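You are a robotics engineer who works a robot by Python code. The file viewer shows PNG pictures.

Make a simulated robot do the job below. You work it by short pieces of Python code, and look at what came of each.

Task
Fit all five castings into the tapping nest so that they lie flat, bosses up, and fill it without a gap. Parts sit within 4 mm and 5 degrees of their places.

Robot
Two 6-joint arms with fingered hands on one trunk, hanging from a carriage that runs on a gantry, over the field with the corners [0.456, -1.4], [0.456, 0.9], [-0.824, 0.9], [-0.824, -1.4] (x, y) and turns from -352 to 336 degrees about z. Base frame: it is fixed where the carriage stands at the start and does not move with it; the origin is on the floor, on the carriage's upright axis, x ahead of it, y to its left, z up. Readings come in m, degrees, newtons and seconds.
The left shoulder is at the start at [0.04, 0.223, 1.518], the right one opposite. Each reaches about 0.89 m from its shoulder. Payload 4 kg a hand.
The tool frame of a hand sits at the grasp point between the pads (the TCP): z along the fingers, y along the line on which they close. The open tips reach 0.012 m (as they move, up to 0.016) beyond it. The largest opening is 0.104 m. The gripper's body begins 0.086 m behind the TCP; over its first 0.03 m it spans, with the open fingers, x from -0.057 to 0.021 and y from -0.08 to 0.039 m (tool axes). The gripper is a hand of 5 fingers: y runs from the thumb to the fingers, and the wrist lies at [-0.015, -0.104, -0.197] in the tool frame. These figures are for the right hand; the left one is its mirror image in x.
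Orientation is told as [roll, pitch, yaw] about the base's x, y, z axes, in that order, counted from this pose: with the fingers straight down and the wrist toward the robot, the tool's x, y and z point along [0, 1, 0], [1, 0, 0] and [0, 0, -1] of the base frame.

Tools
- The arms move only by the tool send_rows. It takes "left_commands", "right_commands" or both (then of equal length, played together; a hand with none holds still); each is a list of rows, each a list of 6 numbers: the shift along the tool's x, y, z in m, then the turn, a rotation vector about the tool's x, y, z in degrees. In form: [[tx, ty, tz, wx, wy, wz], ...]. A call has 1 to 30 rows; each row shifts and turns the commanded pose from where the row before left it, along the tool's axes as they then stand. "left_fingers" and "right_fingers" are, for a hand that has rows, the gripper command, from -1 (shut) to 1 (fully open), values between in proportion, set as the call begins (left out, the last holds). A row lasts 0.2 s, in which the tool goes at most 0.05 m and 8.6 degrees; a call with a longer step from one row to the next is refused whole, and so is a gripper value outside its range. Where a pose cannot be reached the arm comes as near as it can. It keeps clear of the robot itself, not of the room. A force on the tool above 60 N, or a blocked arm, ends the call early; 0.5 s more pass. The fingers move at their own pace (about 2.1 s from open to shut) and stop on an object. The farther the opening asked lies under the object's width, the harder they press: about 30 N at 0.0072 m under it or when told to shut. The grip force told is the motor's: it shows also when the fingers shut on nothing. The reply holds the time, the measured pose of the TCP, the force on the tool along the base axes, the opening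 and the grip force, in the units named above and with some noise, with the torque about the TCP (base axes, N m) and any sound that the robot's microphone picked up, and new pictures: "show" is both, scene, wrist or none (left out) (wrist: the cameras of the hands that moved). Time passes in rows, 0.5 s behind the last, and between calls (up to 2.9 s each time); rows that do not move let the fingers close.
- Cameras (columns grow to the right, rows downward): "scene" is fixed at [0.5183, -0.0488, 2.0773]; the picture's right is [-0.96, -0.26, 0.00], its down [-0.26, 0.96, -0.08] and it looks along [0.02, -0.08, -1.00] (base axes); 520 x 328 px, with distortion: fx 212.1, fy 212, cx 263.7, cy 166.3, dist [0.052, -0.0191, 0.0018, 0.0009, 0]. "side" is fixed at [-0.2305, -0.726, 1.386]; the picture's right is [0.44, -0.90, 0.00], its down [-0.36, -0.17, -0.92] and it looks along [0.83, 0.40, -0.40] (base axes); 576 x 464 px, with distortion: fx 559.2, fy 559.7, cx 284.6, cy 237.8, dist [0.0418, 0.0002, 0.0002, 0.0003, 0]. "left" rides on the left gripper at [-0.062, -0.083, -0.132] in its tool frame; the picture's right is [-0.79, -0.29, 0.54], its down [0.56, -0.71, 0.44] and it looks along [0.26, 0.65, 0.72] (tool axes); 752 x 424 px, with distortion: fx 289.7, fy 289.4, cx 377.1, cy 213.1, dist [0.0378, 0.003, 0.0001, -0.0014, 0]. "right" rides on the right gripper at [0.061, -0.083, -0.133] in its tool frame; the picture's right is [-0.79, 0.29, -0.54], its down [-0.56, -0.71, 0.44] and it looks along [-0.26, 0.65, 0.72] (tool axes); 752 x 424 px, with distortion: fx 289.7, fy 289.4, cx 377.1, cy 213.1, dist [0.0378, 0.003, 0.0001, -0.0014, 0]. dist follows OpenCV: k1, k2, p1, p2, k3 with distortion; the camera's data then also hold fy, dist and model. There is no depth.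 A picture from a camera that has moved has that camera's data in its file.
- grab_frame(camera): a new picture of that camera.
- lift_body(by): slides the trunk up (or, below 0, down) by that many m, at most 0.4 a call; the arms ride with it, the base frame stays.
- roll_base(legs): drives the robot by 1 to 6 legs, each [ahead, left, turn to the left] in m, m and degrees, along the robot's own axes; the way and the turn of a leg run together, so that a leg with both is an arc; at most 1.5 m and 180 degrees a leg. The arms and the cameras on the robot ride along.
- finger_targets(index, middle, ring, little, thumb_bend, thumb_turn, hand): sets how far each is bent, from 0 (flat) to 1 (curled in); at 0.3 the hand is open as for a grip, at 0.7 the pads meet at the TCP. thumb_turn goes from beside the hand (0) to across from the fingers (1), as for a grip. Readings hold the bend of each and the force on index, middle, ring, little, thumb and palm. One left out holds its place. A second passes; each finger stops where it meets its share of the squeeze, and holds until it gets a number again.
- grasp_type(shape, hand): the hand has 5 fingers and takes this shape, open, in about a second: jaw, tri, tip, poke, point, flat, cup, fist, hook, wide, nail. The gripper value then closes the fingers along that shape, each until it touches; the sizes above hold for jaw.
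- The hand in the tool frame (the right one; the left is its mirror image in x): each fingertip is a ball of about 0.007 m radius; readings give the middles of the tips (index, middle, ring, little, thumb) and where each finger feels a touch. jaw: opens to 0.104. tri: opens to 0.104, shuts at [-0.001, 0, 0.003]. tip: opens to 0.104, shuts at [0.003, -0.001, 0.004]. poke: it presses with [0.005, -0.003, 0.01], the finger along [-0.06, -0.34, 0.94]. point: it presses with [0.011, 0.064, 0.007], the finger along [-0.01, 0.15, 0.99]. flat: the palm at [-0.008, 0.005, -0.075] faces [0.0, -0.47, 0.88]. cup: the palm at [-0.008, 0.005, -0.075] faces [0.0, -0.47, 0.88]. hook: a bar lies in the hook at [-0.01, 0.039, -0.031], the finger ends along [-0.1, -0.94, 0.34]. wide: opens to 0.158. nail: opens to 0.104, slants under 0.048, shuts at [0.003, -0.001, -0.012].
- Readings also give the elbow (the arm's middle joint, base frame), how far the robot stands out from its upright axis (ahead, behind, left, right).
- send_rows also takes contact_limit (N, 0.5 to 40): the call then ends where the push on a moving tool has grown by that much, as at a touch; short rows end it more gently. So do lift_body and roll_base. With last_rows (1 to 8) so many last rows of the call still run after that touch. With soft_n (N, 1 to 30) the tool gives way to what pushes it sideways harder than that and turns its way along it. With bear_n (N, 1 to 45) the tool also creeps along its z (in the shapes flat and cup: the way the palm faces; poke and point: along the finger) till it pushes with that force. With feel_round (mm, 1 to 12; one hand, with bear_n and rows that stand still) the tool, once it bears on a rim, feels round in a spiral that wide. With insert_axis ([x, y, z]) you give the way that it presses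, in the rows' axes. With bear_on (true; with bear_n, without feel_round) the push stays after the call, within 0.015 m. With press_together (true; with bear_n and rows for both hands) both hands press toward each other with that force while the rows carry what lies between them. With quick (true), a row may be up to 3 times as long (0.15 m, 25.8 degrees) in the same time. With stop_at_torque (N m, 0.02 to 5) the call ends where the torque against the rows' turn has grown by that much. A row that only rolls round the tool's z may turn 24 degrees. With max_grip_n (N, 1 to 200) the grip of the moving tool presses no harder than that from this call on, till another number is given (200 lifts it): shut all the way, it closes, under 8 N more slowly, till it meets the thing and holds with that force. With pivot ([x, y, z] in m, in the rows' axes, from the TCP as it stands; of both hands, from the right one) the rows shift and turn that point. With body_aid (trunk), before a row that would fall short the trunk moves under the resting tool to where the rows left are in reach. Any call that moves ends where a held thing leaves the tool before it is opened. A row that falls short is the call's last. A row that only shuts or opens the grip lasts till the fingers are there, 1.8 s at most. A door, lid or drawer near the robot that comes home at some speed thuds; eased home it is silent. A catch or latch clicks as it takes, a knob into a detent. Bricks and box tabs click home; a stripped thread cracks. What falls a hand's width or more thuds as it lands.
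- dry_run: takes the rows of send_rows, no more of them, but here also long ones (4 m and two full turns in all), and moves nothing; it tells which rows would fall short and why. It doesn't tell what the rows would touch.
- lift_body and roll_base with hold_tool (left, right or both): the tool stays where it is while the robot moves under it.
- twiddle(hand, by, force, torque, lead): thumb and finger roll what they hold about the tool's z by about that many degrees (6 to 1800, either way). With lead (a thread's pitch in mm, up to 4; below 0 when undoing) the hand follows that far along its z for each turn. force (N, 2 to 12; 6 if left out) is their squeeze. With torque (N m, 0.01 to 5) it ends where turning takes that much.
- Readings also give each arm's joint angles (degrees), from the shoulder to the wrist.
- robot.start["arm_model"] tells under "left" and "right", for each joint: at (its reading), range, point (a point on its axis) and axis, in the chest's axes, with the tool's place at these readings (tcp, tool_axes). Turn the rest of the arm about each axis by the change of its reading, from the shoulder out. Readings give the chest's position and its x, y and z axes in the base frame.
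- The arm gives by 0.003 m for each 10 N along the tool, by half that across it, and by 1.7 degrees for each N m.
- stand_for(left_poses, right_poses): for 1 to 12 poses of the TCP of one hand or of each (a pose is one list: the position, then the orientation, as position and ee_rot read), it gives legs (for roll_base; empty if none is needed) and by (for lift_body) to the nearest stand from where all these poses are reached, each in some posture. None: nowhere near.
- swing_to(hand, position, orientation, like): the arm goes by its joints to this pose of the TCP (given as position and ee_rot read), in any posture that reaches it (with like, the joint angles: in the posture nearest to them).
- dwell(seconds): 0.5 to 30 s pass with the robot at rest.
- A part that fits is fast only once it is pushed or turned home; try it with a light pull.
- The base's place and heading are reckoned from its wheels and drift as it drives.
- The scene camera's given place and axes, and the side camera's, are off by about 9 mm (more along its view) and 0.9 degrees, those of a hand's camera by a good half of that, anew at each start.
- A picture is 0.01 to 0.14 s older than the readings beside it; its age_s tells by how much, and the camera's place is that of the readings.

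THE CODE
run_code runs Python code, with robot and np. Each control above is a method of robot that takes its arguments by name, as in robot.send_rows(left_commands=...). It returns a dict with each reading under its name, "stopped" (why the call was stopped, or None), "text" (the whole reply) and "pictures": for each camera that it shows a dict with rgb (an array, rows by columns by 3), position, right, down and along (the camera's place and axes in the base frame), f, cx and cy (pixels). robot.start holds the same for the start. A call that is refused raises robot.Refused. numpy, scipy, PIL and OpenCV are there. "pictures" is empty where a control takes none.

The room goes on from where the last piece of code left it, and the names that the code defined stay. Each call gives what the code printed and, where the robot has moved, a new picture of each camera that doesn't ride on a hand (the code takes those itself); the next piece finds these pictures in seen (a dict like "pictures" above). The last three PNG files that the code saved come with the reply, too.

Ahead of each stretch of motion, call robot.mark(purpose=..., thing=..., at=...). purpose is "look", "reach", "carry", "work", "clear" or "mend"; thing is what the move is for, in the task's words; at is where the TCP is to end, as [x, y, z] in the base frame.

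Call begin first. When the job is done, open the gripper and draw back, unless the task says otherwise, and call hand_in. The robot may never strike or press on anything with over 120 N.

Request:
begin()

```text
The code runs in /workdir/runs/start0.
t: 0.0
left_position: [0.5927, 0.4244, 1.0619]
left_ee_rot: [0.0, 0.0, 0.0]
left_contact_force: [0.0, -1.4, -0.1]
left_ft_torque: [0.01, -0.01, 0.02]
left_width: 0.1035
left_gripper_force: 0.1
left_shape: jaw
left_bend: [0.3, 0.3, 0.3, 0.3, 0.3, 0.98]
left_finger forces: [0.1, 0.1, 0.1, 0.1, 0.0, 0.0]
left_fingertips: [[-0.0107, 0.0582, 0.0026], [0.0099, 0.0589, 0.0044], [0.0311, 0.0595, -0.0001], [0.0546, 0.0555, -0.0186], [-0.0001, -0.0594, 0.0017]]
left_joint angles: [21.2, 21.0, 0.0, 79.4, 22.5, -64.4, -4.2]
left_elbow: [0.1866, 0.3454, 1.2277]
right_position: [0.3168, -0.4149, 1.0623]
right_ee_rot: [0.1, 0.0, 0.1]
right_contact_force: [0.5, -0.9, 0.3]
right_ft_torque: [0.01, 0.03, 0.0]
right_width: 0.1034
right_gripper_force: 0.1
right_shape: jaw
right_bend: [0.3, 0.3, 0.3, 0.3, 0.3, 0.98]
right_finger forces: [0.0, 0.0, 0.0, 0.1, 0.1, 0.0]
right_fingertips: [[0.0102, 0.0577, 0.0022], [-0.01, 0.0589, 0.0036], [-0.0307, 0.0589, 0.0004], [-0.0547, 0.0556, -0.019], [-0.0002, -0.0585, 0.0024]]
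right_joint angles: [-47.9, 60.7, 0.0, 124.1, 7.5, -36.8, 54.6]
right_elbow: [-0.0629, -0.5224, 1.3839]
trunk travel left (down, up): [-0.691, 0.109]
robot x, y, heading: [0.0027, 0.0007, -0.2]
stands out: [0.668, 0.139, 0.487, 0.604]
chest position: [0.0001, -0.0001, 1.5176]
chest axes: [[1.0, 0.0, 0.0], [0.0, 1.0, 0.0], [0.0, 0.0, 1.0]]
at 0 s; pictures: scene, side
```

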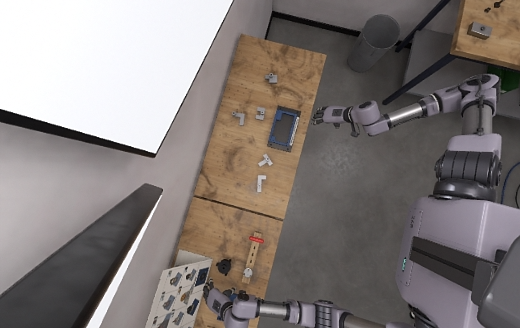

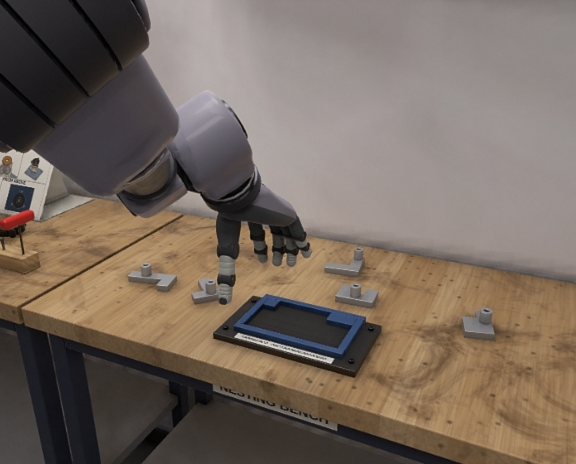

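```python
from PIL import Image
import cv2, json
print(robot.start.keys())
for k,v in robot.start['pictures'].items():
    print(k,{a:b for a,b in v.items() if a!='rgb'})
print(robot.start['arm_model'])
P={}
for c in ['scene','side','right','left']:
    r=robot.grab_frame(camera=c)
    P[c]=r['pictures'][c]
    print(c,{a:b for a,b in P[c].items() if a!='rgb'})
def up(img,box,s,name):
    x0,y0,x1,y1=box
    im=cv2.resize(np.ascontiguousarray(img[y0:y1,x0:x1]),None,fx=s,fy=s,interpolation=cv2.INTER_CUBIC)
    Image.fromarray(im).save(name)
up(P['scene']['rgb'],(210,50,330,210),7,'a.png')
up(P['side']['rgb'],(110,220,520,390),3,'b.png')
up(P['right']['rgb'],(0,0,752,424),2,'c.png')
```

```text
dict_keys(['stopped', 'text', 't', 'left_position', 'left_ee_rot', 'left_contact_force', 'left_ft_torque', 'left_width', 'left_gripper_force', 'left_shape', 'left_bend', 'left_finger forces', 'left_fingertips', 'left_joint angles', 'left_elbow', 'right_position', 'right_ee_rot', 'right_contact_force', 'right_ft_torque', 'right_width', 'right_gripper_force', 'right_shape', 'right_bend', 'right_finger forces', 'right_fingertips', 'right_joint angles', 'right_elbow', 'trunk travel left (down, up)', 'robot x, y, heading', 'stands out', 'chest position', 'chest axes', 'pictures', 'arm_model'])
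scene {'position': array([ 0.5183, -0.0488,  2.0773]), 'right': array([-0.9649, -0.2625,  0.    ]), 'down': array([-0.2616,  0.9617, -0.0818]), 'along': array([ 0.0215, -0.0789, -0.9966]), 'f': 212.1, 'cx': 263.7, 'cy': 166.3, 'fy': 212.0, 'dist': array([ 0.052 , -0.0191,  0.0018,  0.0009,  0.    ]), 'model': 'radial', 'age_s': 0.044}
right {'position': array([ 0.2354, -0.3539,  1.195 ]), 'right': array([ 0.2904, -0.7885,  0.5421]), 'down': array([-0.7048, -0.5594, -0.4362]), 'along': array([ 0.6472, -0.2555, -0.7182]), 'f': 289.7, 'cx': 377.1, 'cy': 213.1, 'fy': 289.4, 'dist': array([ 0.0378,  0.003 ,  0.0001, -0.0014,  0.    ]), 'model': 'radial', 'age_s': 0.032}
left {'position': array([0.51  , 0.364 , 1.1938]), 'right': array([-0.2889, -0.7889, -0.5424]), 'down': array([-0.7061,  0.5581, -0.4356]), 'along': array([ 0.6465,  0.2571, -0.7184]), 'f': 289.7, 'cx': 377.1, 'cy': 213.1, 'fy': 289.4, 'dist': array([ 0.0378,  0.003 ,  0.0001, -0.0014,  0.    ]), 'model': 'radial', 'age_s': 0.024}
side {'position': array([-0.2305, -0.726 ,  1.386 ]), 'right': array([ 0.4368, -0.8995,  0.    ]), 'down': array([-0.3574, -0.1736, -0.9177]), 'along': array([ 0.8255,  0.4009, -0.3974]), 'f': 559.2, 'cx': 284.6, 'cy': 237.8, 'fy': 559.7, 'dist': array([0.0418, 0.0002, 0.0002, 0.0003, 0.    ]), 'model': 'radial', 'age_s': 0.052}
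{'left': {'at': [21.23, 20.98, 0.0, 79.43, 22.48, -64.39, -4.19], 'range': [[-66.0, 170.0], [-23.0, 147.0], [0.0, 0.0], [2.0, 144.0], [-164.0, 164.0], [-115.0, 115.0], [-172.0, 172.0]], 'point': [[0.04, 0.1524, 0.0], [0.04, 0.223, 0.0], [0.0749, 0.26, -0.0898], [0.1846, 0.3462, -0.2885], [0.2862, 0.3634, -0.297], [0.488, 0.4396, -0.2585], [0.5211, 0.4396, -0.3024]], 'axis': [[0.0, -1.0, 0.0], [0.9321, 0.0, 0.3622], [0.0, 0.0, 0.0], [0.1297, -0.9337, -0.3338], [-0.9783, -0.0657, -0.1963], [0.0581, -0.9973, 0.0441], [-0.602, 0.0002, 0.7985]], 'slides': [False, False, False, False, False, False, False], 'tcp': [0.5925, 0.4245, -0.4557], 'tool_axes': [[0.0002, 1.0, -0.0001], [1.0, -0.0002, 0.0003], [0.0003, -0.0001, -1.0]]}, 'right': {'at': [-47.91, 60.67, 0.0, 124.1, 7.48, -36.77, 54.56], 'range': [[-66.0, 170.0], [-23.0, 147.0], [0.0, 0.0], [2.0, 144.0], [-164.0, 164.0], [-115.0, 115.0], [-172.0, 172.0]], 'point': [[0.04, -0.1523, 0.0], [0.04, -0.223, 0.0], [0.0025, -0.313, -0.0339], [-0.0648, -0.523, -0.1354], [0.0125, -0.4965, -0.1988], [0.2126, -0.4302, -0.2586], [0.2457, -0.4301, -0.3025]], 'axis': [[0.0, -1.0, 0.0], [-0.6703, 0.0, 0.7421], [0.0, 0.0, 0.0], [0.647, -0.4899, 0.5843], [0.7588, 0.4888, -0.4304], [0.6512, -0.5797, 0.4898], [0.6018, 0.0012, -0.7987]], 'slides': [False, False, False, False, False, False, False], 'tcp': [0.317, -0.4149, -0.4558], 'tool_axes': [[-0.0009, 1.0, 0.0008], [1.0, 0.0009, -0.0001], [-0.0001, 0.0008, -1.0]]}}
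scene {'position': array([ 0.5183, -0.0488,  2.0773]), 'right': array([-0.9649, -0.2625,  0.    ]), 'down': array([-0.2616,  0.9617, -0.0818]), 'along': array([ 0.0215, -0.0789, -0.9966]), 'f': 212.1, 'cx': 263.7, 'cy': 166.3, 'fy': 212.0, 'dist': array([ 0.052 , -0.0191,  0.0018,  0.0009,  0.    ]), 'model': 'radial', 'age_s': 0.044}
side {'position': array([-0.2305, -0.726 ,  1.386 ]), 'right': array([ 0.4368, -0.8995,  0.    ]), 'down': array([-0.3574, -0.1736, -0.9177]), 'along': array([ 0.8255,  0.4009, -0.3974]), 'f': 559.2, 'cx': 284.6, 'cy': 237.8, 'fy': 559.7, 'dist': array([0.0418, 0.0002, 0.0002, 0.0003, 0.    ]), 'model': 'radial', 'age_s': 0.052}
right {'position': array([ 0.2354, -0.3539,  1.195 ]), 'right': array([ 0.2904, -0.7885,  0.5421]), 'down': array([-0.7048, -0.5594, -0.4362]), 'along': array([ 0.6472, -0.2555, -0.7182]), 'f': 289.7, 'cx': 377.1, 'cy': 213.1, 'fy': 289.4, 'dist': array([ 0.0378,  0.003 ,  0.0001, -0.0014,  0.    ]), 'model': 'radial', 'age_s': 0.032}
left {'position': array([0.51  , 0.364 , 1.1938]), 'right': array([-0.2889, -0.7889, -0.5424]), 'down': array([-0.7061,  0.5581, -0.4356]), 'along': array([ 0.6465,  0.2571, -0.7184]), 'f': 289.7, 'cx': 377.1, 'cy': 213.1, 'fy': 289.4, 'dist': array([ 0.0378,  0.003 ,  0.0001, -0.0014,  0.    ]), 'model': 'radial', 'age_s': 0.024}
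at 0 s; pictures: a.png, b.png, c.png
```

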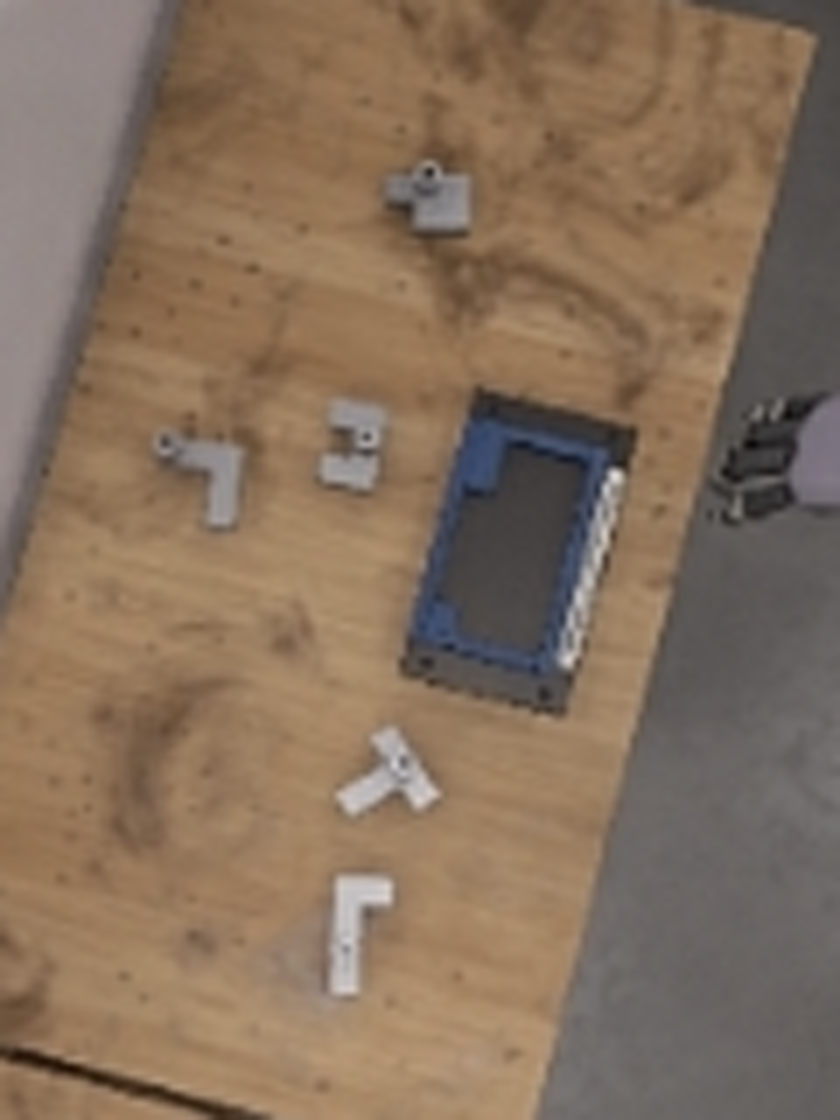

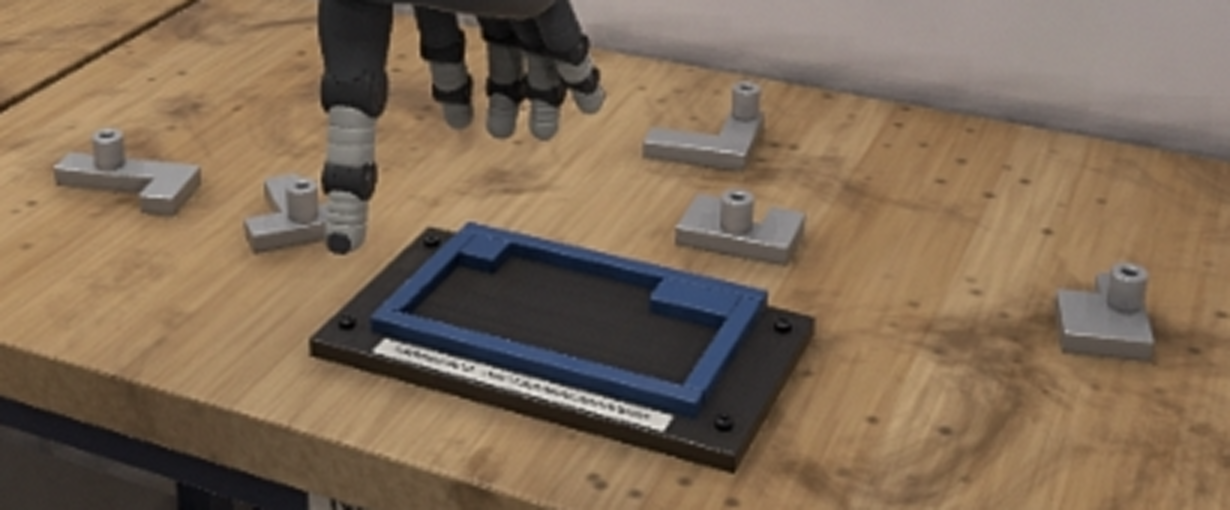

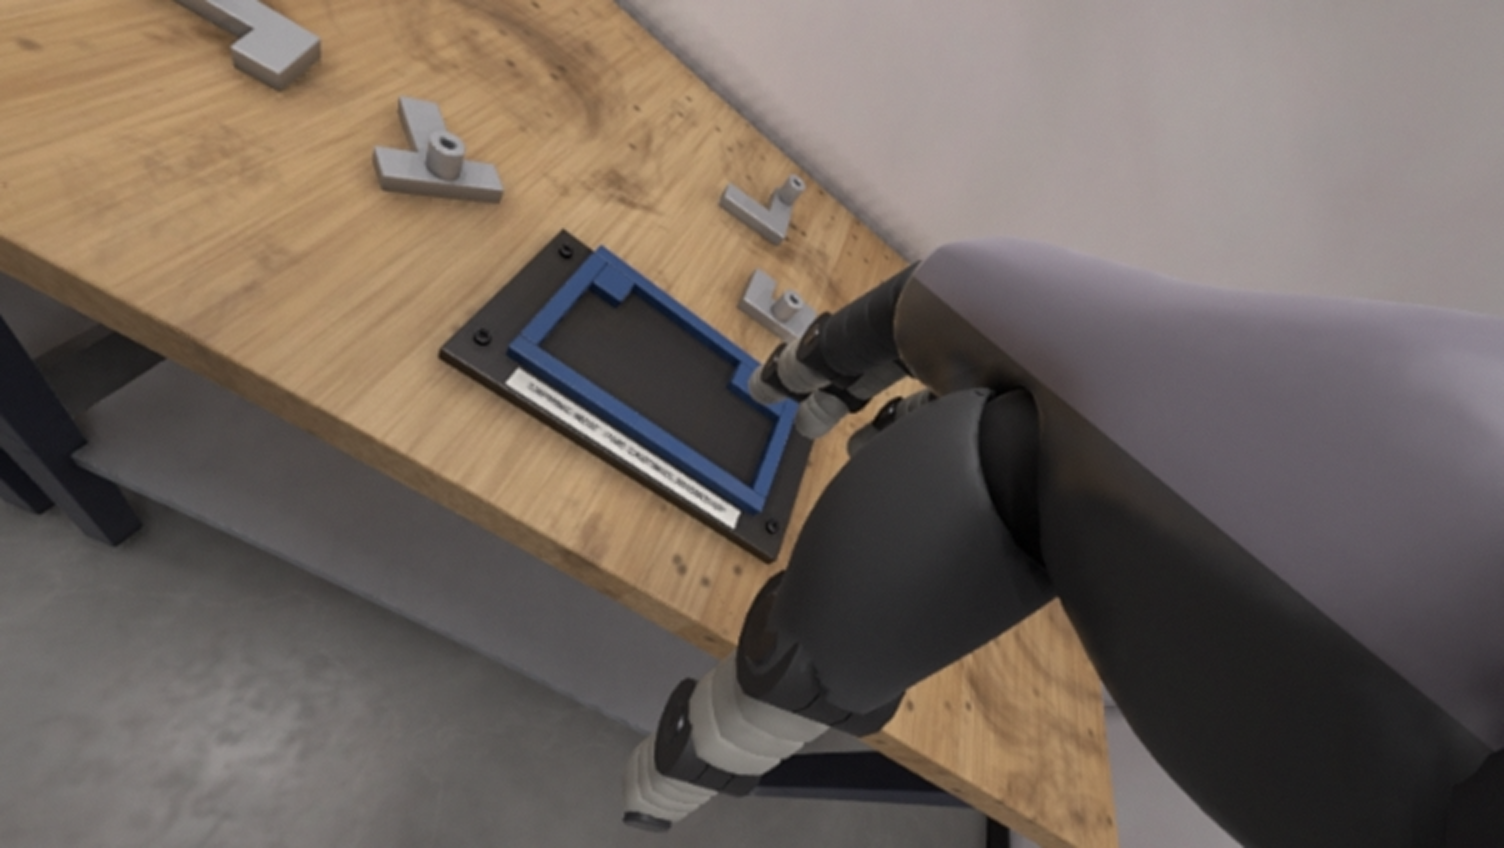

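```python
def avg(c,n=10):
    L=[robot.grab_frame(camera=c)['pictures'][c] for _ in range(n)]
    p=dict(L[0]); p['rgb']=np.mean([l['rgb'].astype(np.float32) for l in L],0).round().astype(np.uint8)
    for k in ['position','right','down','along']:
        p[k]=np.mean([l[k] for l in L],0)
    return p
P={c:avg(c) for c in ['scene','side','right','left']}
print(robot.grab_frame(camera='side')['text'])
def upg(img,box,s,name,step=10,marks=None,gamma=1.0):
    x0,y0,x1,y1=box
    sub=np.ascontiguousarray(img[y0:y1,x0:x1])
    if gamma!=1: sub=(255*(sub/255.)**gamma).astype(np.uint8)
    im=cv2.resize(sub,None,fx=s,fy=s,interpolation=cv2.INTER_CUBIC)
    for x in range((x0+step-1)//step*step,x1,step):
        X=int((x-x0+.5)*s); cv2.line(im,(X,0),(X,8),(255,255,0),1); cv2.putText(im,str(x),(X-10,20),0,0.35,(255,255,0),1)
    for y in range((y0+step-1)//step*step,y1,step):
        Y=int((y-y0+.5)*s); cv2.line(im,(0,Y),(8,Y),(255,255,0),1); cv2.putText(im,str(y),(10,Y+4),0,0.35,(255,255,0),1)
    if marks:
        for pl,col in marks:
            pts=((np.array(pl)-[x0,y0]+.5)*s-.5)
            cv2.polylines(im,[np.round(pts*16).astype(np.int32)],False,col,1,cv2.LINE_AA,4)
    Image.fromarray(im).save(name)
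    return im
upg(P['side']['rgb'],(205,280,390,385),8,'a.png',gamma=.7)
upg(P['right']['rgb'],(210,105,420,290),6,'b.png',gamma=.7)
upg(P['left']['rgb'],(0,0,752,424),2,'c.png',step=50)
```

```text
taken
at 0 s; pictures: a.png, b.png, c.png
```

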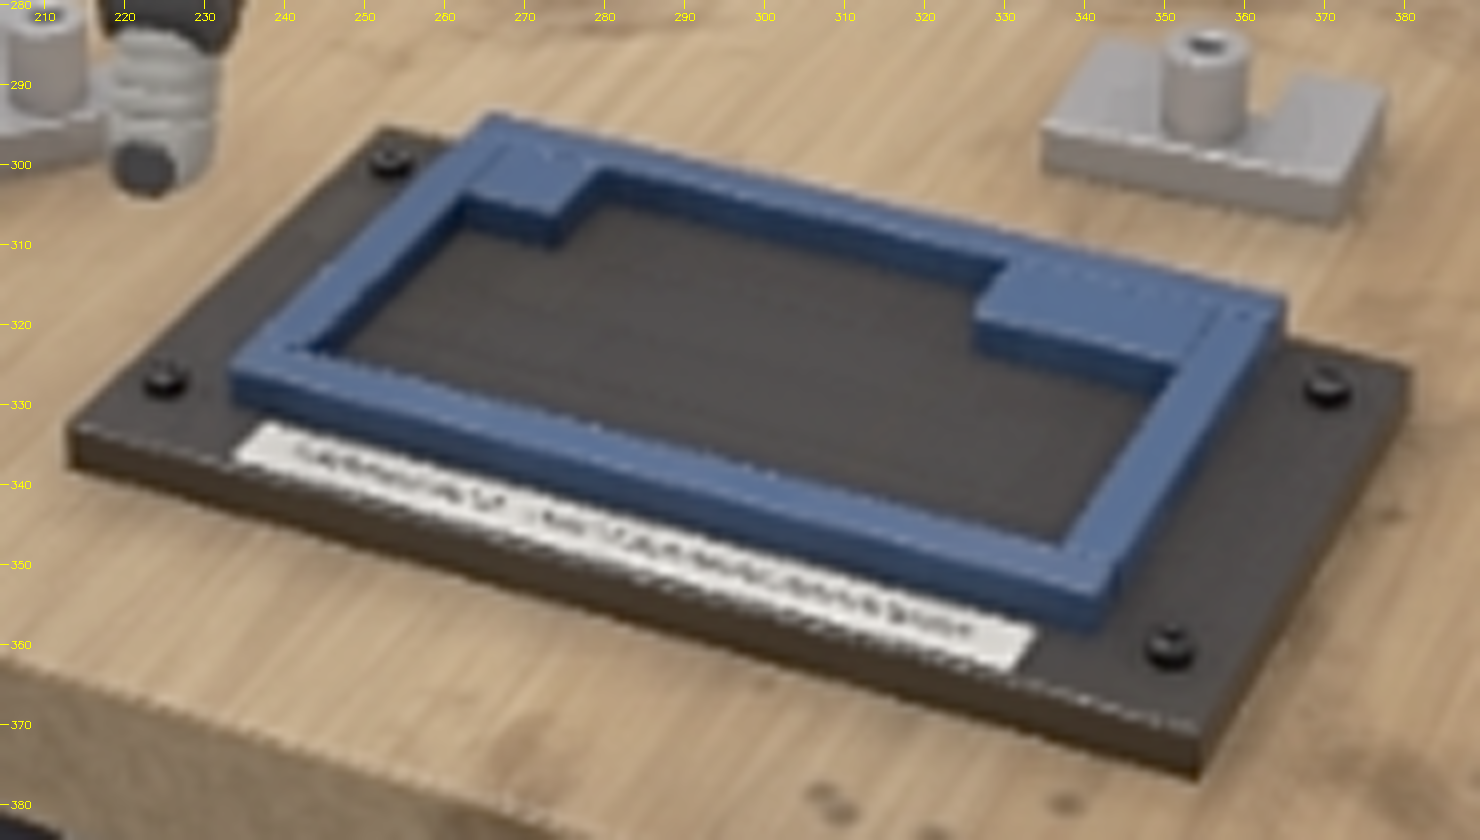

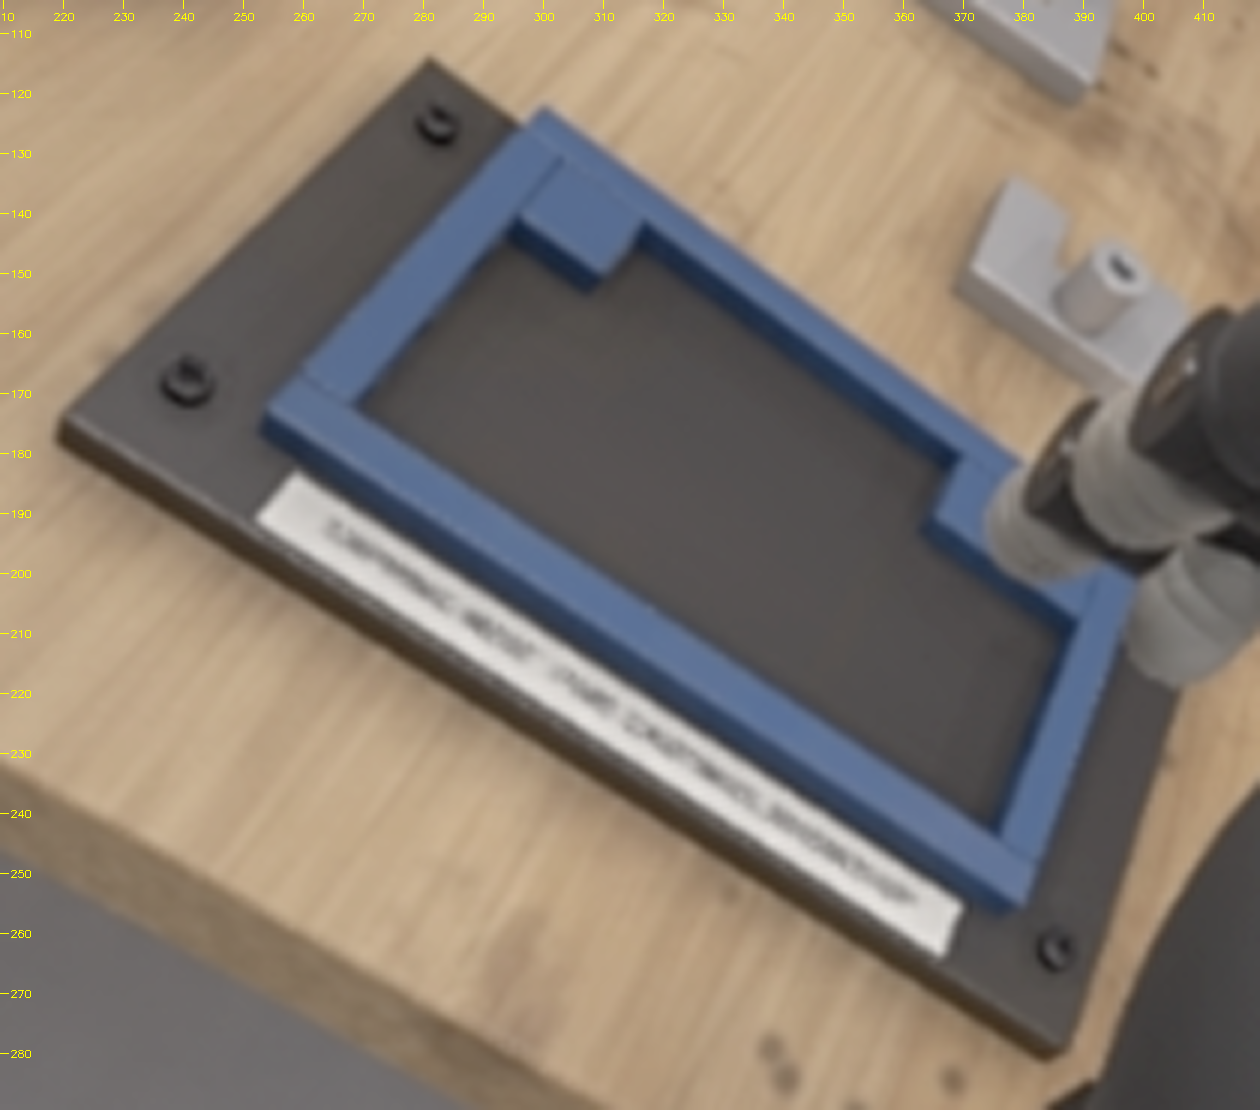

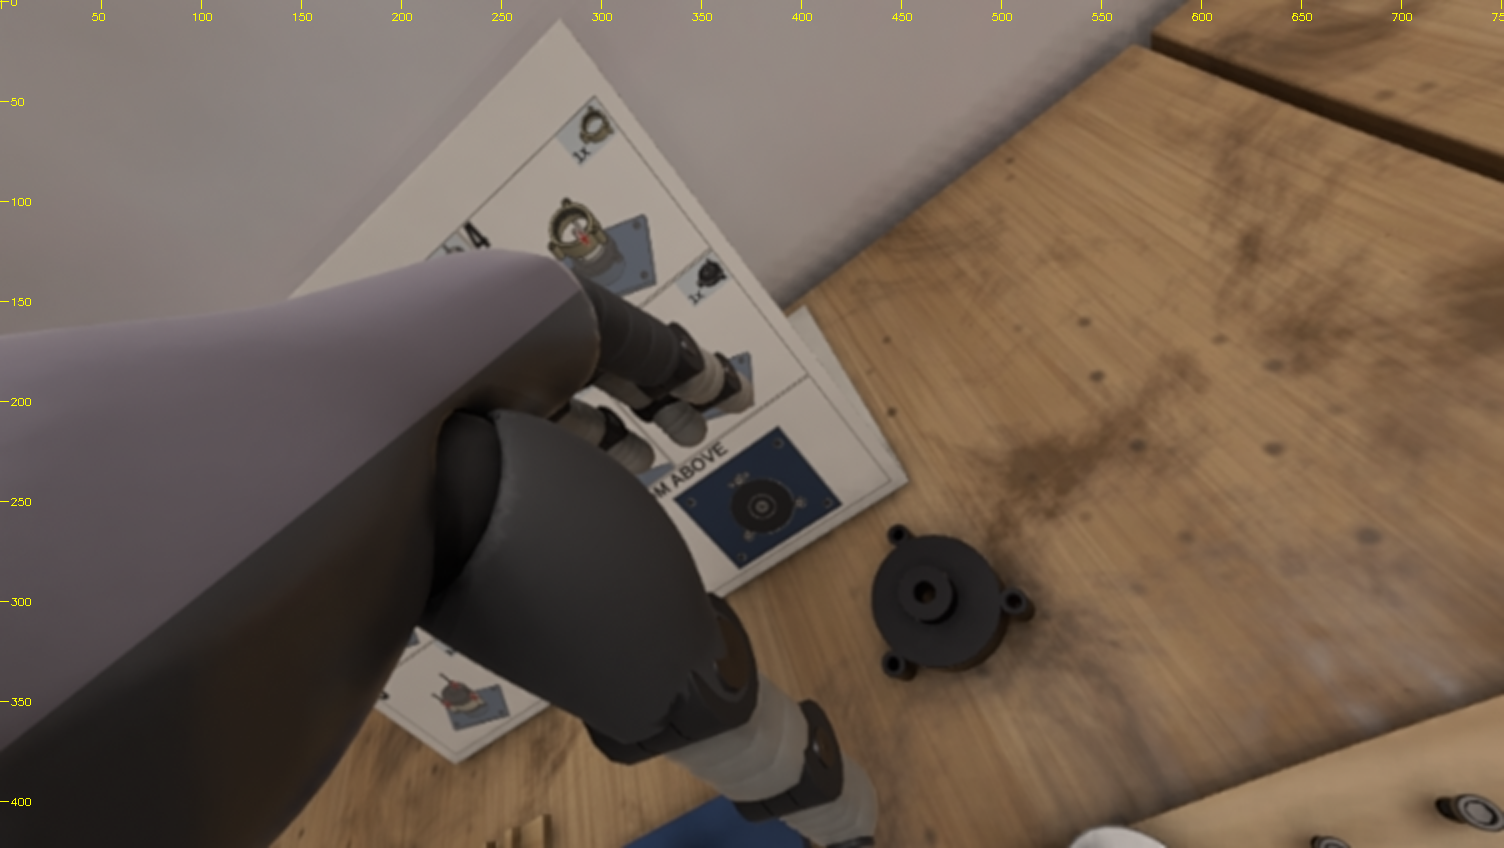

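```python
def crops(img,boxes,s,name,gamma=0.8,marks=None):
    ims=[upg(img,b,s,'tmp.png',gamma=gamma,marks=marks) for b in boxes]
    H=max(i.shape[0] for i in ims)
    Image.fromarray(np.hstack([np.pad(i,((0,H-i.shape[0]),(0,6),(0,0))) for i in ims])).save(name)
crops(P['side']['rgb'],[(120,255,225,310),(318,240,385,312),(455,300,500,345)],7,'a.png')
crops(P['right']['rgb'],[(80,0,165,50),(180,42,260,108),(355,80,415,175)],7,'b.png')
upg(P['scene']['rgb'],(225,65,310,200),9,'c.png',gamma=.8)
```

```text
at 0 s; pictures: tmp.png, b.png, c.png
```

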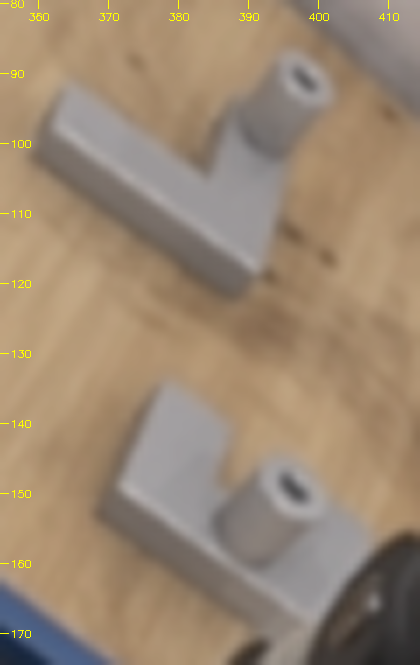

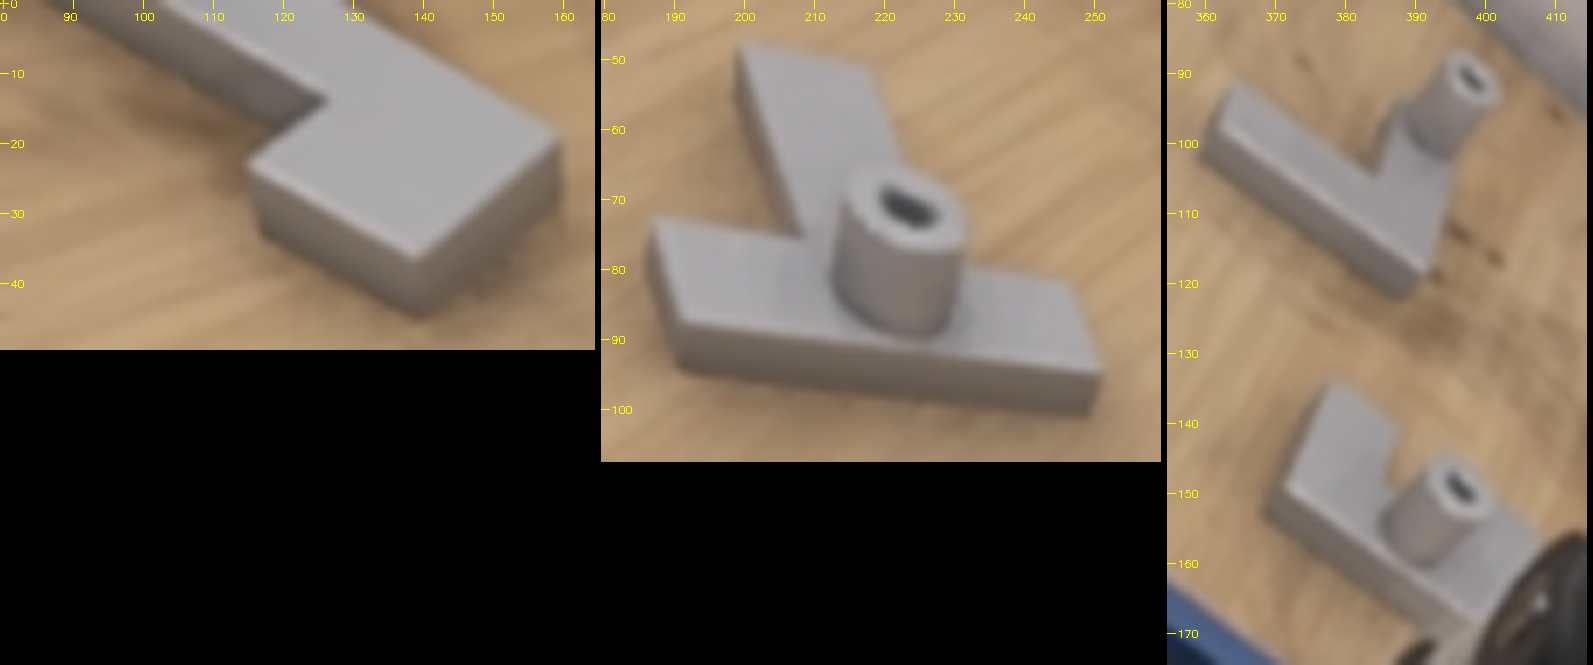

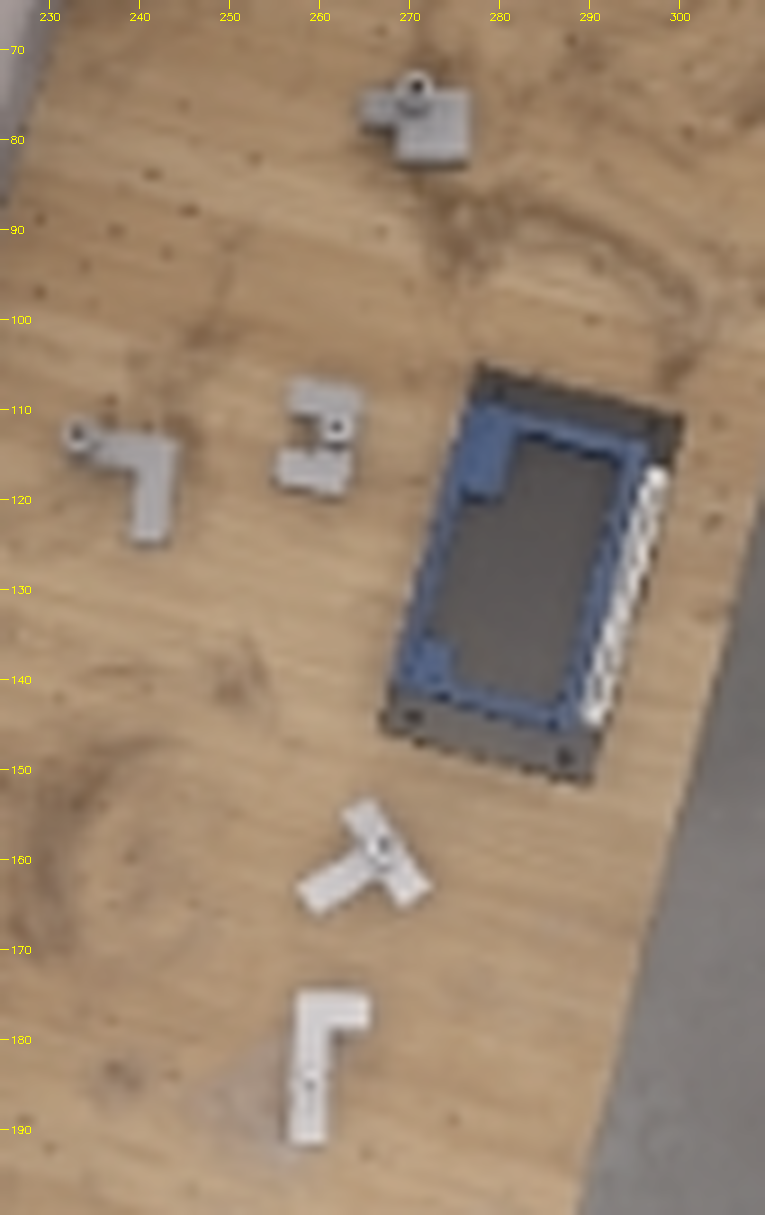

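View /workdir/runs/start0/a.png

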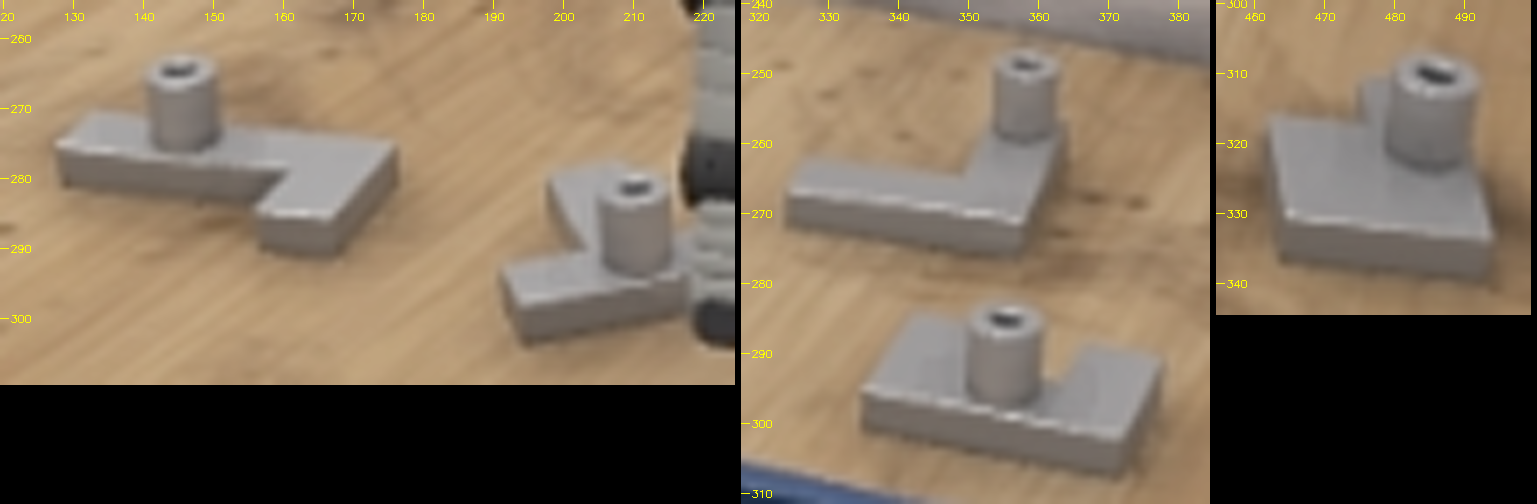

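```python
from scipy.spatial.transform import Rotation as Rot
from scipy.optimize import least_squares
np.set_printoptions(precision=4,suppress=True,linewidth=160)
def camR(p):
    M=np.array([p['right'],p['down'],p['along']],float).T
    U,_,Vt=np.linalg.svd(M); return U@Vt
def proj(p,X,d=None):
    R=camR(p); t=np.array(p['position'],float)
    if d is not None:
        t=t+R@d[:3]; R=R@Rot.from_rotvec(d[3:6]).as_matrix()
    Xc=(np.atleast_2d(X)-t)@R
    x=Xc[:,0]/Xc[:,2]; y=Xc[:,1]/Xc[:,2]
    k1,k2,p1,p2,k3=p['dist']; r2=x*x+y*y; f=1+k1*r2+k2*r2**2+k3*r2**3
    xd=x*f+2*p1*x*y+p2*(r2+2*x*x); yd=y*f+p1*(r2+2*y*y)+2*p2*x*y
    return np.c_[p['f']*xd+p['cx'],p['fy']*yd+p['cy']]
def ray(p,uv,d=None):
    R=camR(p); t=np.array(p['position'],float)
    if d is not None:
        t=t+R@d[:3]; R=R@Rot.from_rotvec(d[3:6]).as_matrix()
    K=np.array([[p['f'],0,p['cx']],[0,p['fy'],p['cy']],[0,0,1]])
    n=cv2.undistortPoints(np.array([[uv]],float),K,np.array(p['dist']))[0,0]
    v=R@np.r_[n,1]; return t,v/np.linalg.norm(v)
def tri(obs):
    A=0;b=0
    for p,uv in obs:
        t,v=ray(p,uv); M=np.eye(3)-np.outer(v,v); A=A+M;b=b+M@t
    return np.linalg.solve(A,b)
def onz(p,uv,z,d=None):
    t,v=ray(p,uv,d); return t+v*(z-t[2])/v[2]
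def px(x0,y0,s,off=0): return lambda X,Y:(x0+(X-off)/s-.5,y0+Y/s-.5)
S=px(205,280,8);Rr=px(210,105,6);C=px(225,65,9)
obs={
'pNL':{'side':S(67,428),'right':Rr(58,420),'scene':C(592,786)},
'pNR':{'side':S(1200,735),'right':Rr(1060,1045),'scene':C(686,415)},
'pFR':{'side':S(1412,370),'scene':C(478,364)},
'pFL':{'side':S(385,127),'right':Rr(430,58),'scene':C(378,731)},
'oNL':{'side':S(231,366),'right':Rr(265,408)},
'oNR':{'side':S(1105,592),'right':Rr(1024,898)},
'oFL':{'side':S(492,113),'right':Rr(546,104)},
'oFR':{'side':S(1287,297)},
'i0':{'side':S(300,348),'right':Rr(357,402)},
'i1':{'side':S(1062,544),'right':Rr(998,829)},
'i2':{'side':S(1177,369),'right':Rr(1077,624)},
'i3':{'side':S(975,312),'right':Rr(930,513)},
'i4':{'side':S(1008,263),'right':Rr(960,457)},
'i5':{'side':S(600,172),'right':Rr(645,220)},
'i6':{'side':S(553,212),'right':Rr(600,272)},
'i7':{'side':S(465,196),'right':Rr(517,216)},
}
S1=px(120,255,7);S2=px(318,240,7,741);S3=px(455,300,7,1216)
R1=px(80,0,7);R2=px(180,42,7,601);R3=px(355,80,7,1167)
obs.update({
'bL':{'side':S1(179,70),'scene':C(310,1087)},
'bT':{'side':S1(635,188),'right':R2(908,207),'scene':C(381,846)},
'bV':{'side':S2(1025,65),'right':R3(1471,78),'scene':C(78,433)},
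'bU':{'side':S2(1005,320),'right':R3(1461,488),'scene':C(337,427)},
'bP':{'side':S3(1436,74),'scene':C(417,86)},
'L1':{'side':S1(333,212),'right':R1(415,259)},
'L1b':{'side':S1(335,257),'right':R1(420,320)},
'L2':{'side':S1(256,208),'right':R1(247,163)},
'L3':{'side':S1(397,143),'right':R1(560,136)},
'T1':{'side':S1(521,303),'right':R2(681,321)},
'T1b':{'side':S1(524,347),'right':R2(681,373)},
})
for k,o in obs.items():
    if len(o)>1:
        X=tri([(P[c],uv) for c,uv in o.items()])
        print(k,X,[ (proj(P[c],X)[0]-uv).round(1) for c,uv in o.items()])
```

```text
pNL [ 0.4257 -0.2706  0.8746] [array([-2.6, -1. ]), array([-5.1,  2.4]), array([-0.8, -1.4])]
pNR [ 0.4276 -0.516   0.8767] [array([-3.3, -1.2]), array([-1. ,  3.6]), array([-0.7, -0.9])]
pFR [ 0.5626 -0.5155  0.8746] [array([-2.9,  0.9]), array([-0.2, -0.9])]
pFL [ 0.5647 -0.2695  0.8758] [array([-2. , -1.3]), array([-4.2,  1.7]), array([-0.5, -1.4])]
oNL [ 0.4571 -0.2976  0.8778] [array([ 0.7, -0.4]), array([-1.1,  0.2])]
oNR [ 0.4572 -0.4921  0.8812] [array([ 0.5, -0.6]), array([-0.7,  0.4])]
oFL [ 0.5765 -0.2978  0.88  ] [array([ 1. , -1.1]), array([-1.7,  0.8])]
i0 [ 0.4678 -0.3096  0.8804] [array([ 1.4, -0.9]), array([-2.3,  0.6])]
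i1 [ 0.4685 -0.4793  0.8817] [array([ 0.7, -0.8]), array([-1.1,  0.6])]
i2 [ 0.5361 -0.4788  0.8833] [array([ 0.7, -0.9]), array([-1. ,  0.7])]
i3 [ 0.5406 -0.4316  0.8811] [array([ 0.4, -0.6]), array([-0.7,  0.4])]
i4 [ 0.5609 -0.4314  0.8829] [array([ 0.6, -0.9]), array([-1. ,  0.7])]
i5 [ 0.5631 -0.3327  0.8804] [array([ 1.2, -1.3]), array([-1.9,  1. ])]
i6 [ 0.5395 -0.3322  0.8815] [array([ 0.9, -0.9]), array([-1.5,  0.7])]
i7 [ 0.5405 -0.3096  0.8792] [array([ 1. , -0.9]), array([-1.6,  0.6])]
bL [ 0.5446 -0.037   0.8956] [array([-2.4,  0.3]), array([-0.4, -0.7])]
bT [ 0.5424 -0.1939  0.8982] [array([-1.1, -1.2]), array([-4.3,  1.5]), array([-0.5, -1. ])]
bV [ 0.7928 -0.3964  0.903 ] [array([-1.4, -1.3]), array([-2.3,  1.3]), array([-0.1, -1.1])]
bU [ 0.6374 -0.4435  0.9029] [array([-2.1, -1.3]), array([-2.3,  1.7]), array([-0.2, -1.2])]
bP [ 0.6453 -0.6691  0.9013] [array([-2.6,  0.9]), array([-0. , -0.8])]
L1 [ 0.542  -0.0963  0.866 ] [array([ 0.6, -0. ]), array([-1.2, -0.4])]
L1b [ 0.5464 -0.0925  0.8486] [array([ 0.7, -0.1]), array([-1.5, -0.5])]
L2 [ 0.543  -0.0684  0.8601] [array([0.6, 0. ]), array([-1.3, -0.6])]
L3 [ 0.5969 -0.0785  0.8585] [array([ 0.9, -0.2]), array([-1.9, -0.5])]
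T1 [ 0.5211 -0.1742  0.8672] [array([ 0.8, -0.3]), array([-1.5, -0.1])]
T1b [ 0.5226 -0.1736  0.853 ] [array([ 1.1, -0.3]), array([-2. , -0.1])]
at 0 s; pictures: none, as the robot has not moved
```

```python
# shapes in local frames (cells; boss at origin), roughly as they lie now (x ahead,y left)
SH={'L':[(0,1),(0,0),(0,-1),(0,-2),(-1,-2)],
    'T':[(0,1),(0,0),(0,-1),(1,0),(2,0)],
    'U':[(0,1),(0,0),(0,-1),(1,1),(1,-1)],
    'V':[(0,0),(-1,0),(-2,0),(-2,1),(-2,2)],
    'P':[(1,0),(0,0),(-1,0),(0,1),(-1,1)]}
# nest cells: i along x 0..3, j along y 0..6 (j=0 is right)
NEST={(i,j) for i in range(4) for j in range(7)}-{(3,0),(3,1),(3,6)}
def rotc(c,k):
    for _ in range(k%4): c=[(-y,x) for x,y in c]
    return c
sols=[]
def solve(free,left,acc):
    if not left: sols.append(dict(acc)); return
    c=min(free)
    for n in left:
        for k in range(4):
            s=rotc(SH[n],k)
            for a in s:
                o=(c[0]-a[0],c[1]-a[1]); cells={(o[0]+x,o[1]+y) for x,y in s}
                if cells<=free: solve(free-cells,[m for m in left if m!=n],acc+[(n,(k,o,cells))])
solve(NEST,list(SH),[])
for s in sols:
    print({n:v[:2] for n,v in s.items()})
    for i in range(3,-1,-1):
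        print(' '.join(next(((n if (i,j)==v[1] else n.lower()) for n,v in s.items() if (i,j) in v[2]),'#') for j in range(6,-1,-1)))
```

```text
{'V': (0, (2, 0)), 'T': (0, (0, 4)), 'P': (2, (1, 6)), 'U': (0, (1, 2)), 'L': (0, (3, 4))}
# l L l l # #
p p t u l u V
P p t u U u v
p t T t v v v
at 0 s; pictures: none, as the robot has not moved
```

```python
SOL=sols[0]
def outline(cells):
    E={}
    cs=set(cells)
    for x,y in cs:
        if (x,y-1) not in cs: E[(x-.5,y-.5)]=(x+.5,y-.5)
        if (x+1,y) not in cs: E[(x+.5,y-.5)]=(x+.5,y+.5)
        if (x,y+1) not in cs: E[(x+.5,y+.5)]=(x-.5,y+.5)
        if (x-1,y) not in cs: E[(x-.5,y+.5)]=(x-.5,y-.5)
    s=min(E); L=[s]
    while E[L[-1]]!=s: L.append(E[L[-1]])
    L=np.array(L); keep=[i for i in range(len(L)) if not np.allclose(L[i]-L[i-1],L[(i+1)%len(L)]-L[i])]
    L=L[keep]; N=[]
    for i in range(len(L)):
        a=L[i]-L[i-1]; b=L[(i+1)%len(L)]-L[i]; a=a/np.linalg.norm(a); b=b/np.linalg.norm(b)
        N.append([a[1]+b[1],-a[0]-b[0]])
    return L,np.array(N)   # ccw corners, outward offset directions
OUT={n:outline(SH[n]) for n in SH}
OUTN=outline([(i-1.5,j-3) for i,j in NEST])
def Rz(a): c,s=np.cos(a),np.sin(a); return np.array([[c,-s,0],[s,c,0],[0,0,1]])
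def pc(n,c):  # corner index by cell coords
    return int(np.argmin(np.linalg.norm(OUT[n][0]-c,axis=1)))
pts=[]  # (cam, obj, kind, arg, uv)
for k,c in dict(i0=(-2,3.5),i1=(-2,-3.5),i2=(1,-3.5),i3=(1,-1.5),i4=(2,-1.5),i5=(2,2.5),i6=(1,2.5),i7=(1,3.5)).items():
    for cam,uv in obs[k].items(): pts.append((cam,'N','in',c,uv))
for k,c in dict(NL=(-1,1),NR=(-1,-1),FL=(1,1),FR=(1,-1)).items():
    for cam,uv in obs['o'+k].items(): pts.append((cam,'N','out',c,uv))
    for cam,uv in obs['p'+k].items(): pts.append((cam,'N','plate',c,uv))
pts+= [('side','N','plateb',(-1,1),S(70,468)),('side','N','plateb',(-1,-1),S(1198,780))]
for n in SH:
    for cam,uv in obs['b'+n].items(): pts.append((cam,n,'boss',None,uv))
def add(cam,n,kind,l):
    for c,uv in l: pts.append((cam,n,kind,c,uv))
add('side','L','top',[((-1.5,-2.5),S1(333,212)),((-1.5,-1.5),S1(256,208)),((.5,-2.5),S1(397,143)),((-.5,1.5),S1(55,143)),((.5,1.5),S1(92,110)),((-.5,-1.5),S1(290,168))])
add('side','L','bot',[((-1.5,-2.5),S1(335,257)),((-.5,1.5),S1(60,186))])
add('right','L','top',[((-1.5,-2.5),R1(415,259)),((-1.5,-1.5),R1(247,163)),((.5,-2.5),R1(560,136)),((-.5,-1.5),R1(330,100))])
add('right','L','bot',[((-1.5,-2.5),R1(420,320)),((-1.5,-1.5),R1(262,236))])
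add('scene','L','top',[((.5,-2.5),C(297,990)),((-1.5,-2.5),C(372,993)),((.5,1.5),C(289,1143)),((-.5,1.5),C(326,1145))])
add('side','T','top',[((-.5,1.5),S1(521,303)),((.5,1.5),S1(500,265)),((2.5,.5),S1(547,172))])
add('right','T','top',[((-.5,1.5),R2(681,321)),((.5,1.5),R2(654,215)),((2.5,.5),R2(740,42)),((2.5,-.5),R2(870,63)),((-.5,-1.5),R2(1104,372)),((.5,-1.5),R2(1070,282)),((.5,.5),R2(805,238))])
add('right','T','bot',[((-.5,1.5),R2(681,373)),((-.5,-1.5),R2(1090,418))])
add('side','V','top',[((-2.5,2.5),S2(787,190)),((-2.5,-.5),S2(1025,219)),((-1.5,2.5),S2(808,157)),((-1.5,.5),S2(965,177))])
add('side','V','bot',[((-2.5,2.5),S2(786,228)),((-2.5,-.5),S2(1023,257))])
add('right','V','top',[((-2.5,2.5),R3(1218,125)),((-2.5,-.5),R3(1425,271)),((-1.5,2.5),R3(1235,78)),((-1.5,.5),R3(1378,177))])
add('side','U','top',[((-.5,1.5),S2(862,390)),((-.5,-1.5),S2(1125,436)),((1.5,-1.5),S2(1164,355)),((1.5,1.5),S2(915,311)),((1.5,-.5),S2(1085,343))])
add('side','U','bot',[((-.5,1.5),S2(862,431)),((-.5,-1.5),S2(1122,476))])
add('right','U','top',[((-.5,1.5),R3(1285,485)),((1.5,1.5),R3(1335,376))])
add('side','P','top',[((-1.5,1.5),S3(1283,213)),((-1.5,-.5),S3(1494,236)),((.5,1.5),S3(1268,116)),((1.5,.5),S3(1358,77))])
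add('side','P','bot',[((-1.5,1.5),S3(1281,261)),((-1.5,-.5),S3(1489,283))])
add('scene','P','top',[((-1.5,1.5),C(470,161)),((-1.5,-.5),C(471,89)),((.5,1.5),C(397,161)),((1.5,-.5),C(361,90))])
G=dict(zt=.852,cell=.024,g=.001,th=.012,bh=.024,gn=.001,zp=.014,wh=.01,ww=.012,px0=-.09,px1=.06,py=.125,
  Nx=.515,Ny=-.395,Na=0,Lx=.545,Ly=-.037,La=.25,Tx=.54,Ty=-.19,Ta=.8,Ux=.637,Uy=-.44,Ua=.05,Vx=.79,Vy=-.396,Va=.2,Px=.645,Py=-.67,Pa=.25)
for c in ['side','scene','right']:
    for i in range(6): G[c+str(i)]=0.
def cd(G,c): return np.array([G[c+str(i)] for i in range(6)])
def mp(G,o,kind,c):
    if o=='N':
        z=G['zt']+G['zp']+G['wh']
        if kind=='in':
            i=int(np.argmin(np.linalg.norm(OUTN[0]-c,axis=1))); q=OUTN[0][i]*G['cell']+OUTN[1][i]*G['gn']
        elif kind=='out': q=np.array(c)*(np.array([2,3.5])*G['cell']+G['gn']+G['ww'])
        else:
            q=np.array([G['px0'] if c[0]<0 else G['px1'],c[1]*G['py']]); z=G['zt']+(G['zp'] if kind=='plate' else 0)
    elif kind=='boss': q=np.zeros(2); z=G['zt']+G['th']+G['bh']
    else:
        i=pc(o,c); q=OUT[o][0][i]*G['cell']-OUT[o][1][i]*G['g']; z=G['zt']+(G['th'] if kind=='top' else 0)
    return Rz(G[o+'a'])@np.r_[q,0]+[G[o+'x'],G[o+'y'],z]
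keys=list(G)
def res(x):
    g=dict(zip(keys,x)); r=[(proj(P[c],mp(g,o,k,a),cd(g,c))[0]-uv)/.4 for c,o,k,a,uv in pts]
    for c,s in [('side',1),('scene',1),('right',.55)]:
        r.append(cd(g,c)/(s*np.array([.005,.005,.009,.009,.009,.009])))
    return np.concatenate(r)
f=least_squares(res,[G[k] for k in keys],loss='soft_l1',x_scale=.01)
G=dict(zip(keys,f.x)); sd=np.sqrt(np.diag(np.linalg.inv(f.jac.T@f.jac)))
for k,s in zip(keys,sd): print(k,round(G[k],4),round(s,4),end=' | ')
print(np.sqrt(np.mean(f.fun**2)))
print({n:round(np.degrees(G[n+'a']),1) for n in 'NLTUVP'})
for (c,o,k,a,uv),r in zip(pts,f.fun[:2*len(pts)].reshape(-1,2)*.4):
    if np.linalg.norm(r)>.8: print(c,o,k,a,r)
```

```text
zt 0.8634 0.0052 | cell 0.0239 0.0002 | g 0.0008 0.0001 | th 0.0129 0.0003 | bh 0.0218 0.0004 | gn 0.0001 0.0004 | zp 0.0093 0.0006 | wh 0.0106 0.0008 | ww 0.0117 0.0003 | px0 -0.0806 0.001 | px1 0.06 0.0012 | py 0.1233 0.0011 | Nx 0.5129 0.0047 | Ny -0.3942 0.0033 | Na 0.0092 0.0047 | Lx 0.5511 0.0052 | Ly -0.0395 0.0043 | La 0.2304 0.0073 | Tx 0.5459 0.005 | Ty -0.195 0.0035 | Ta 0.8339 0.0068 | Ux 0.6473 0.0056 | Uy -0.4454 0.0038 | Ua 0.0678 0.0113 | Vx 0.8042 0.0068 | Vy -0.3975 0.0041 | Va 0.1503 0.0111 | Px 0.6573 0.0058 | Py -0.6721 0.0048 | Pa 0.2555 0.0103 | side0 -0.0027 0.004 | side1 0.0012 0.0032 | side2 0.0002 0.0055 | side3 0.0036 0.0022 | side4 0.0032 0.0044 | side5 0.0038 0.0023 | scene0 -0.0007 0.0048 | scene1 -0.0006 0.0047 | scene2 -0.0004 0.0075 | scene3 0.0065 0.0045 | scene4 -0.0063 0.0053 | scene5 -0.0052 0.0051 | right0 0.0006 0.0026 | right1 0.0 0.0025 | right2 0.0001 0.0041 | right3 -0.003 0.0037 | right4 -0.0059 0.0037 | right5 -0.0019 0.0035 | 0.8003130029239748
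{'N': np.float64(0.5), 'L': np.float64(13.2), 'T': np.float64(47.8), 'U': np.float64(3.9), 'V': np.float64(8.6), 'P': np.float64(14.6)}
side N in (-2, 3.5) [0.888 0.338]
right N in (-2, 3.5) [-0.8818  0.6591]
side N in (1, -3.5) [ 0.6162 -0.5267]
right N in (1, -3.5) [ 0.1583 -1.2487]
side N in (1, -1.5) [-1.0096  0.1674]
right N in (2, -1.5) [-0.2213 -1.158 ]
side N in (2, 2.5) [ 0.9454 -0.5533]
side N in (1, 2.5) [0.9878 0.5636]
right N in (1, 2.5) [0.6355 0.8937]
right N plate (-1, -1) [1.0428 0.6528]
right L bot (-1.5, -1.5) [-0.7588 -0.3107]
right T top (2.5, -0.5) [0.1327 0.8849]
at 0 s; pictures: none, as the robot has not moved
```

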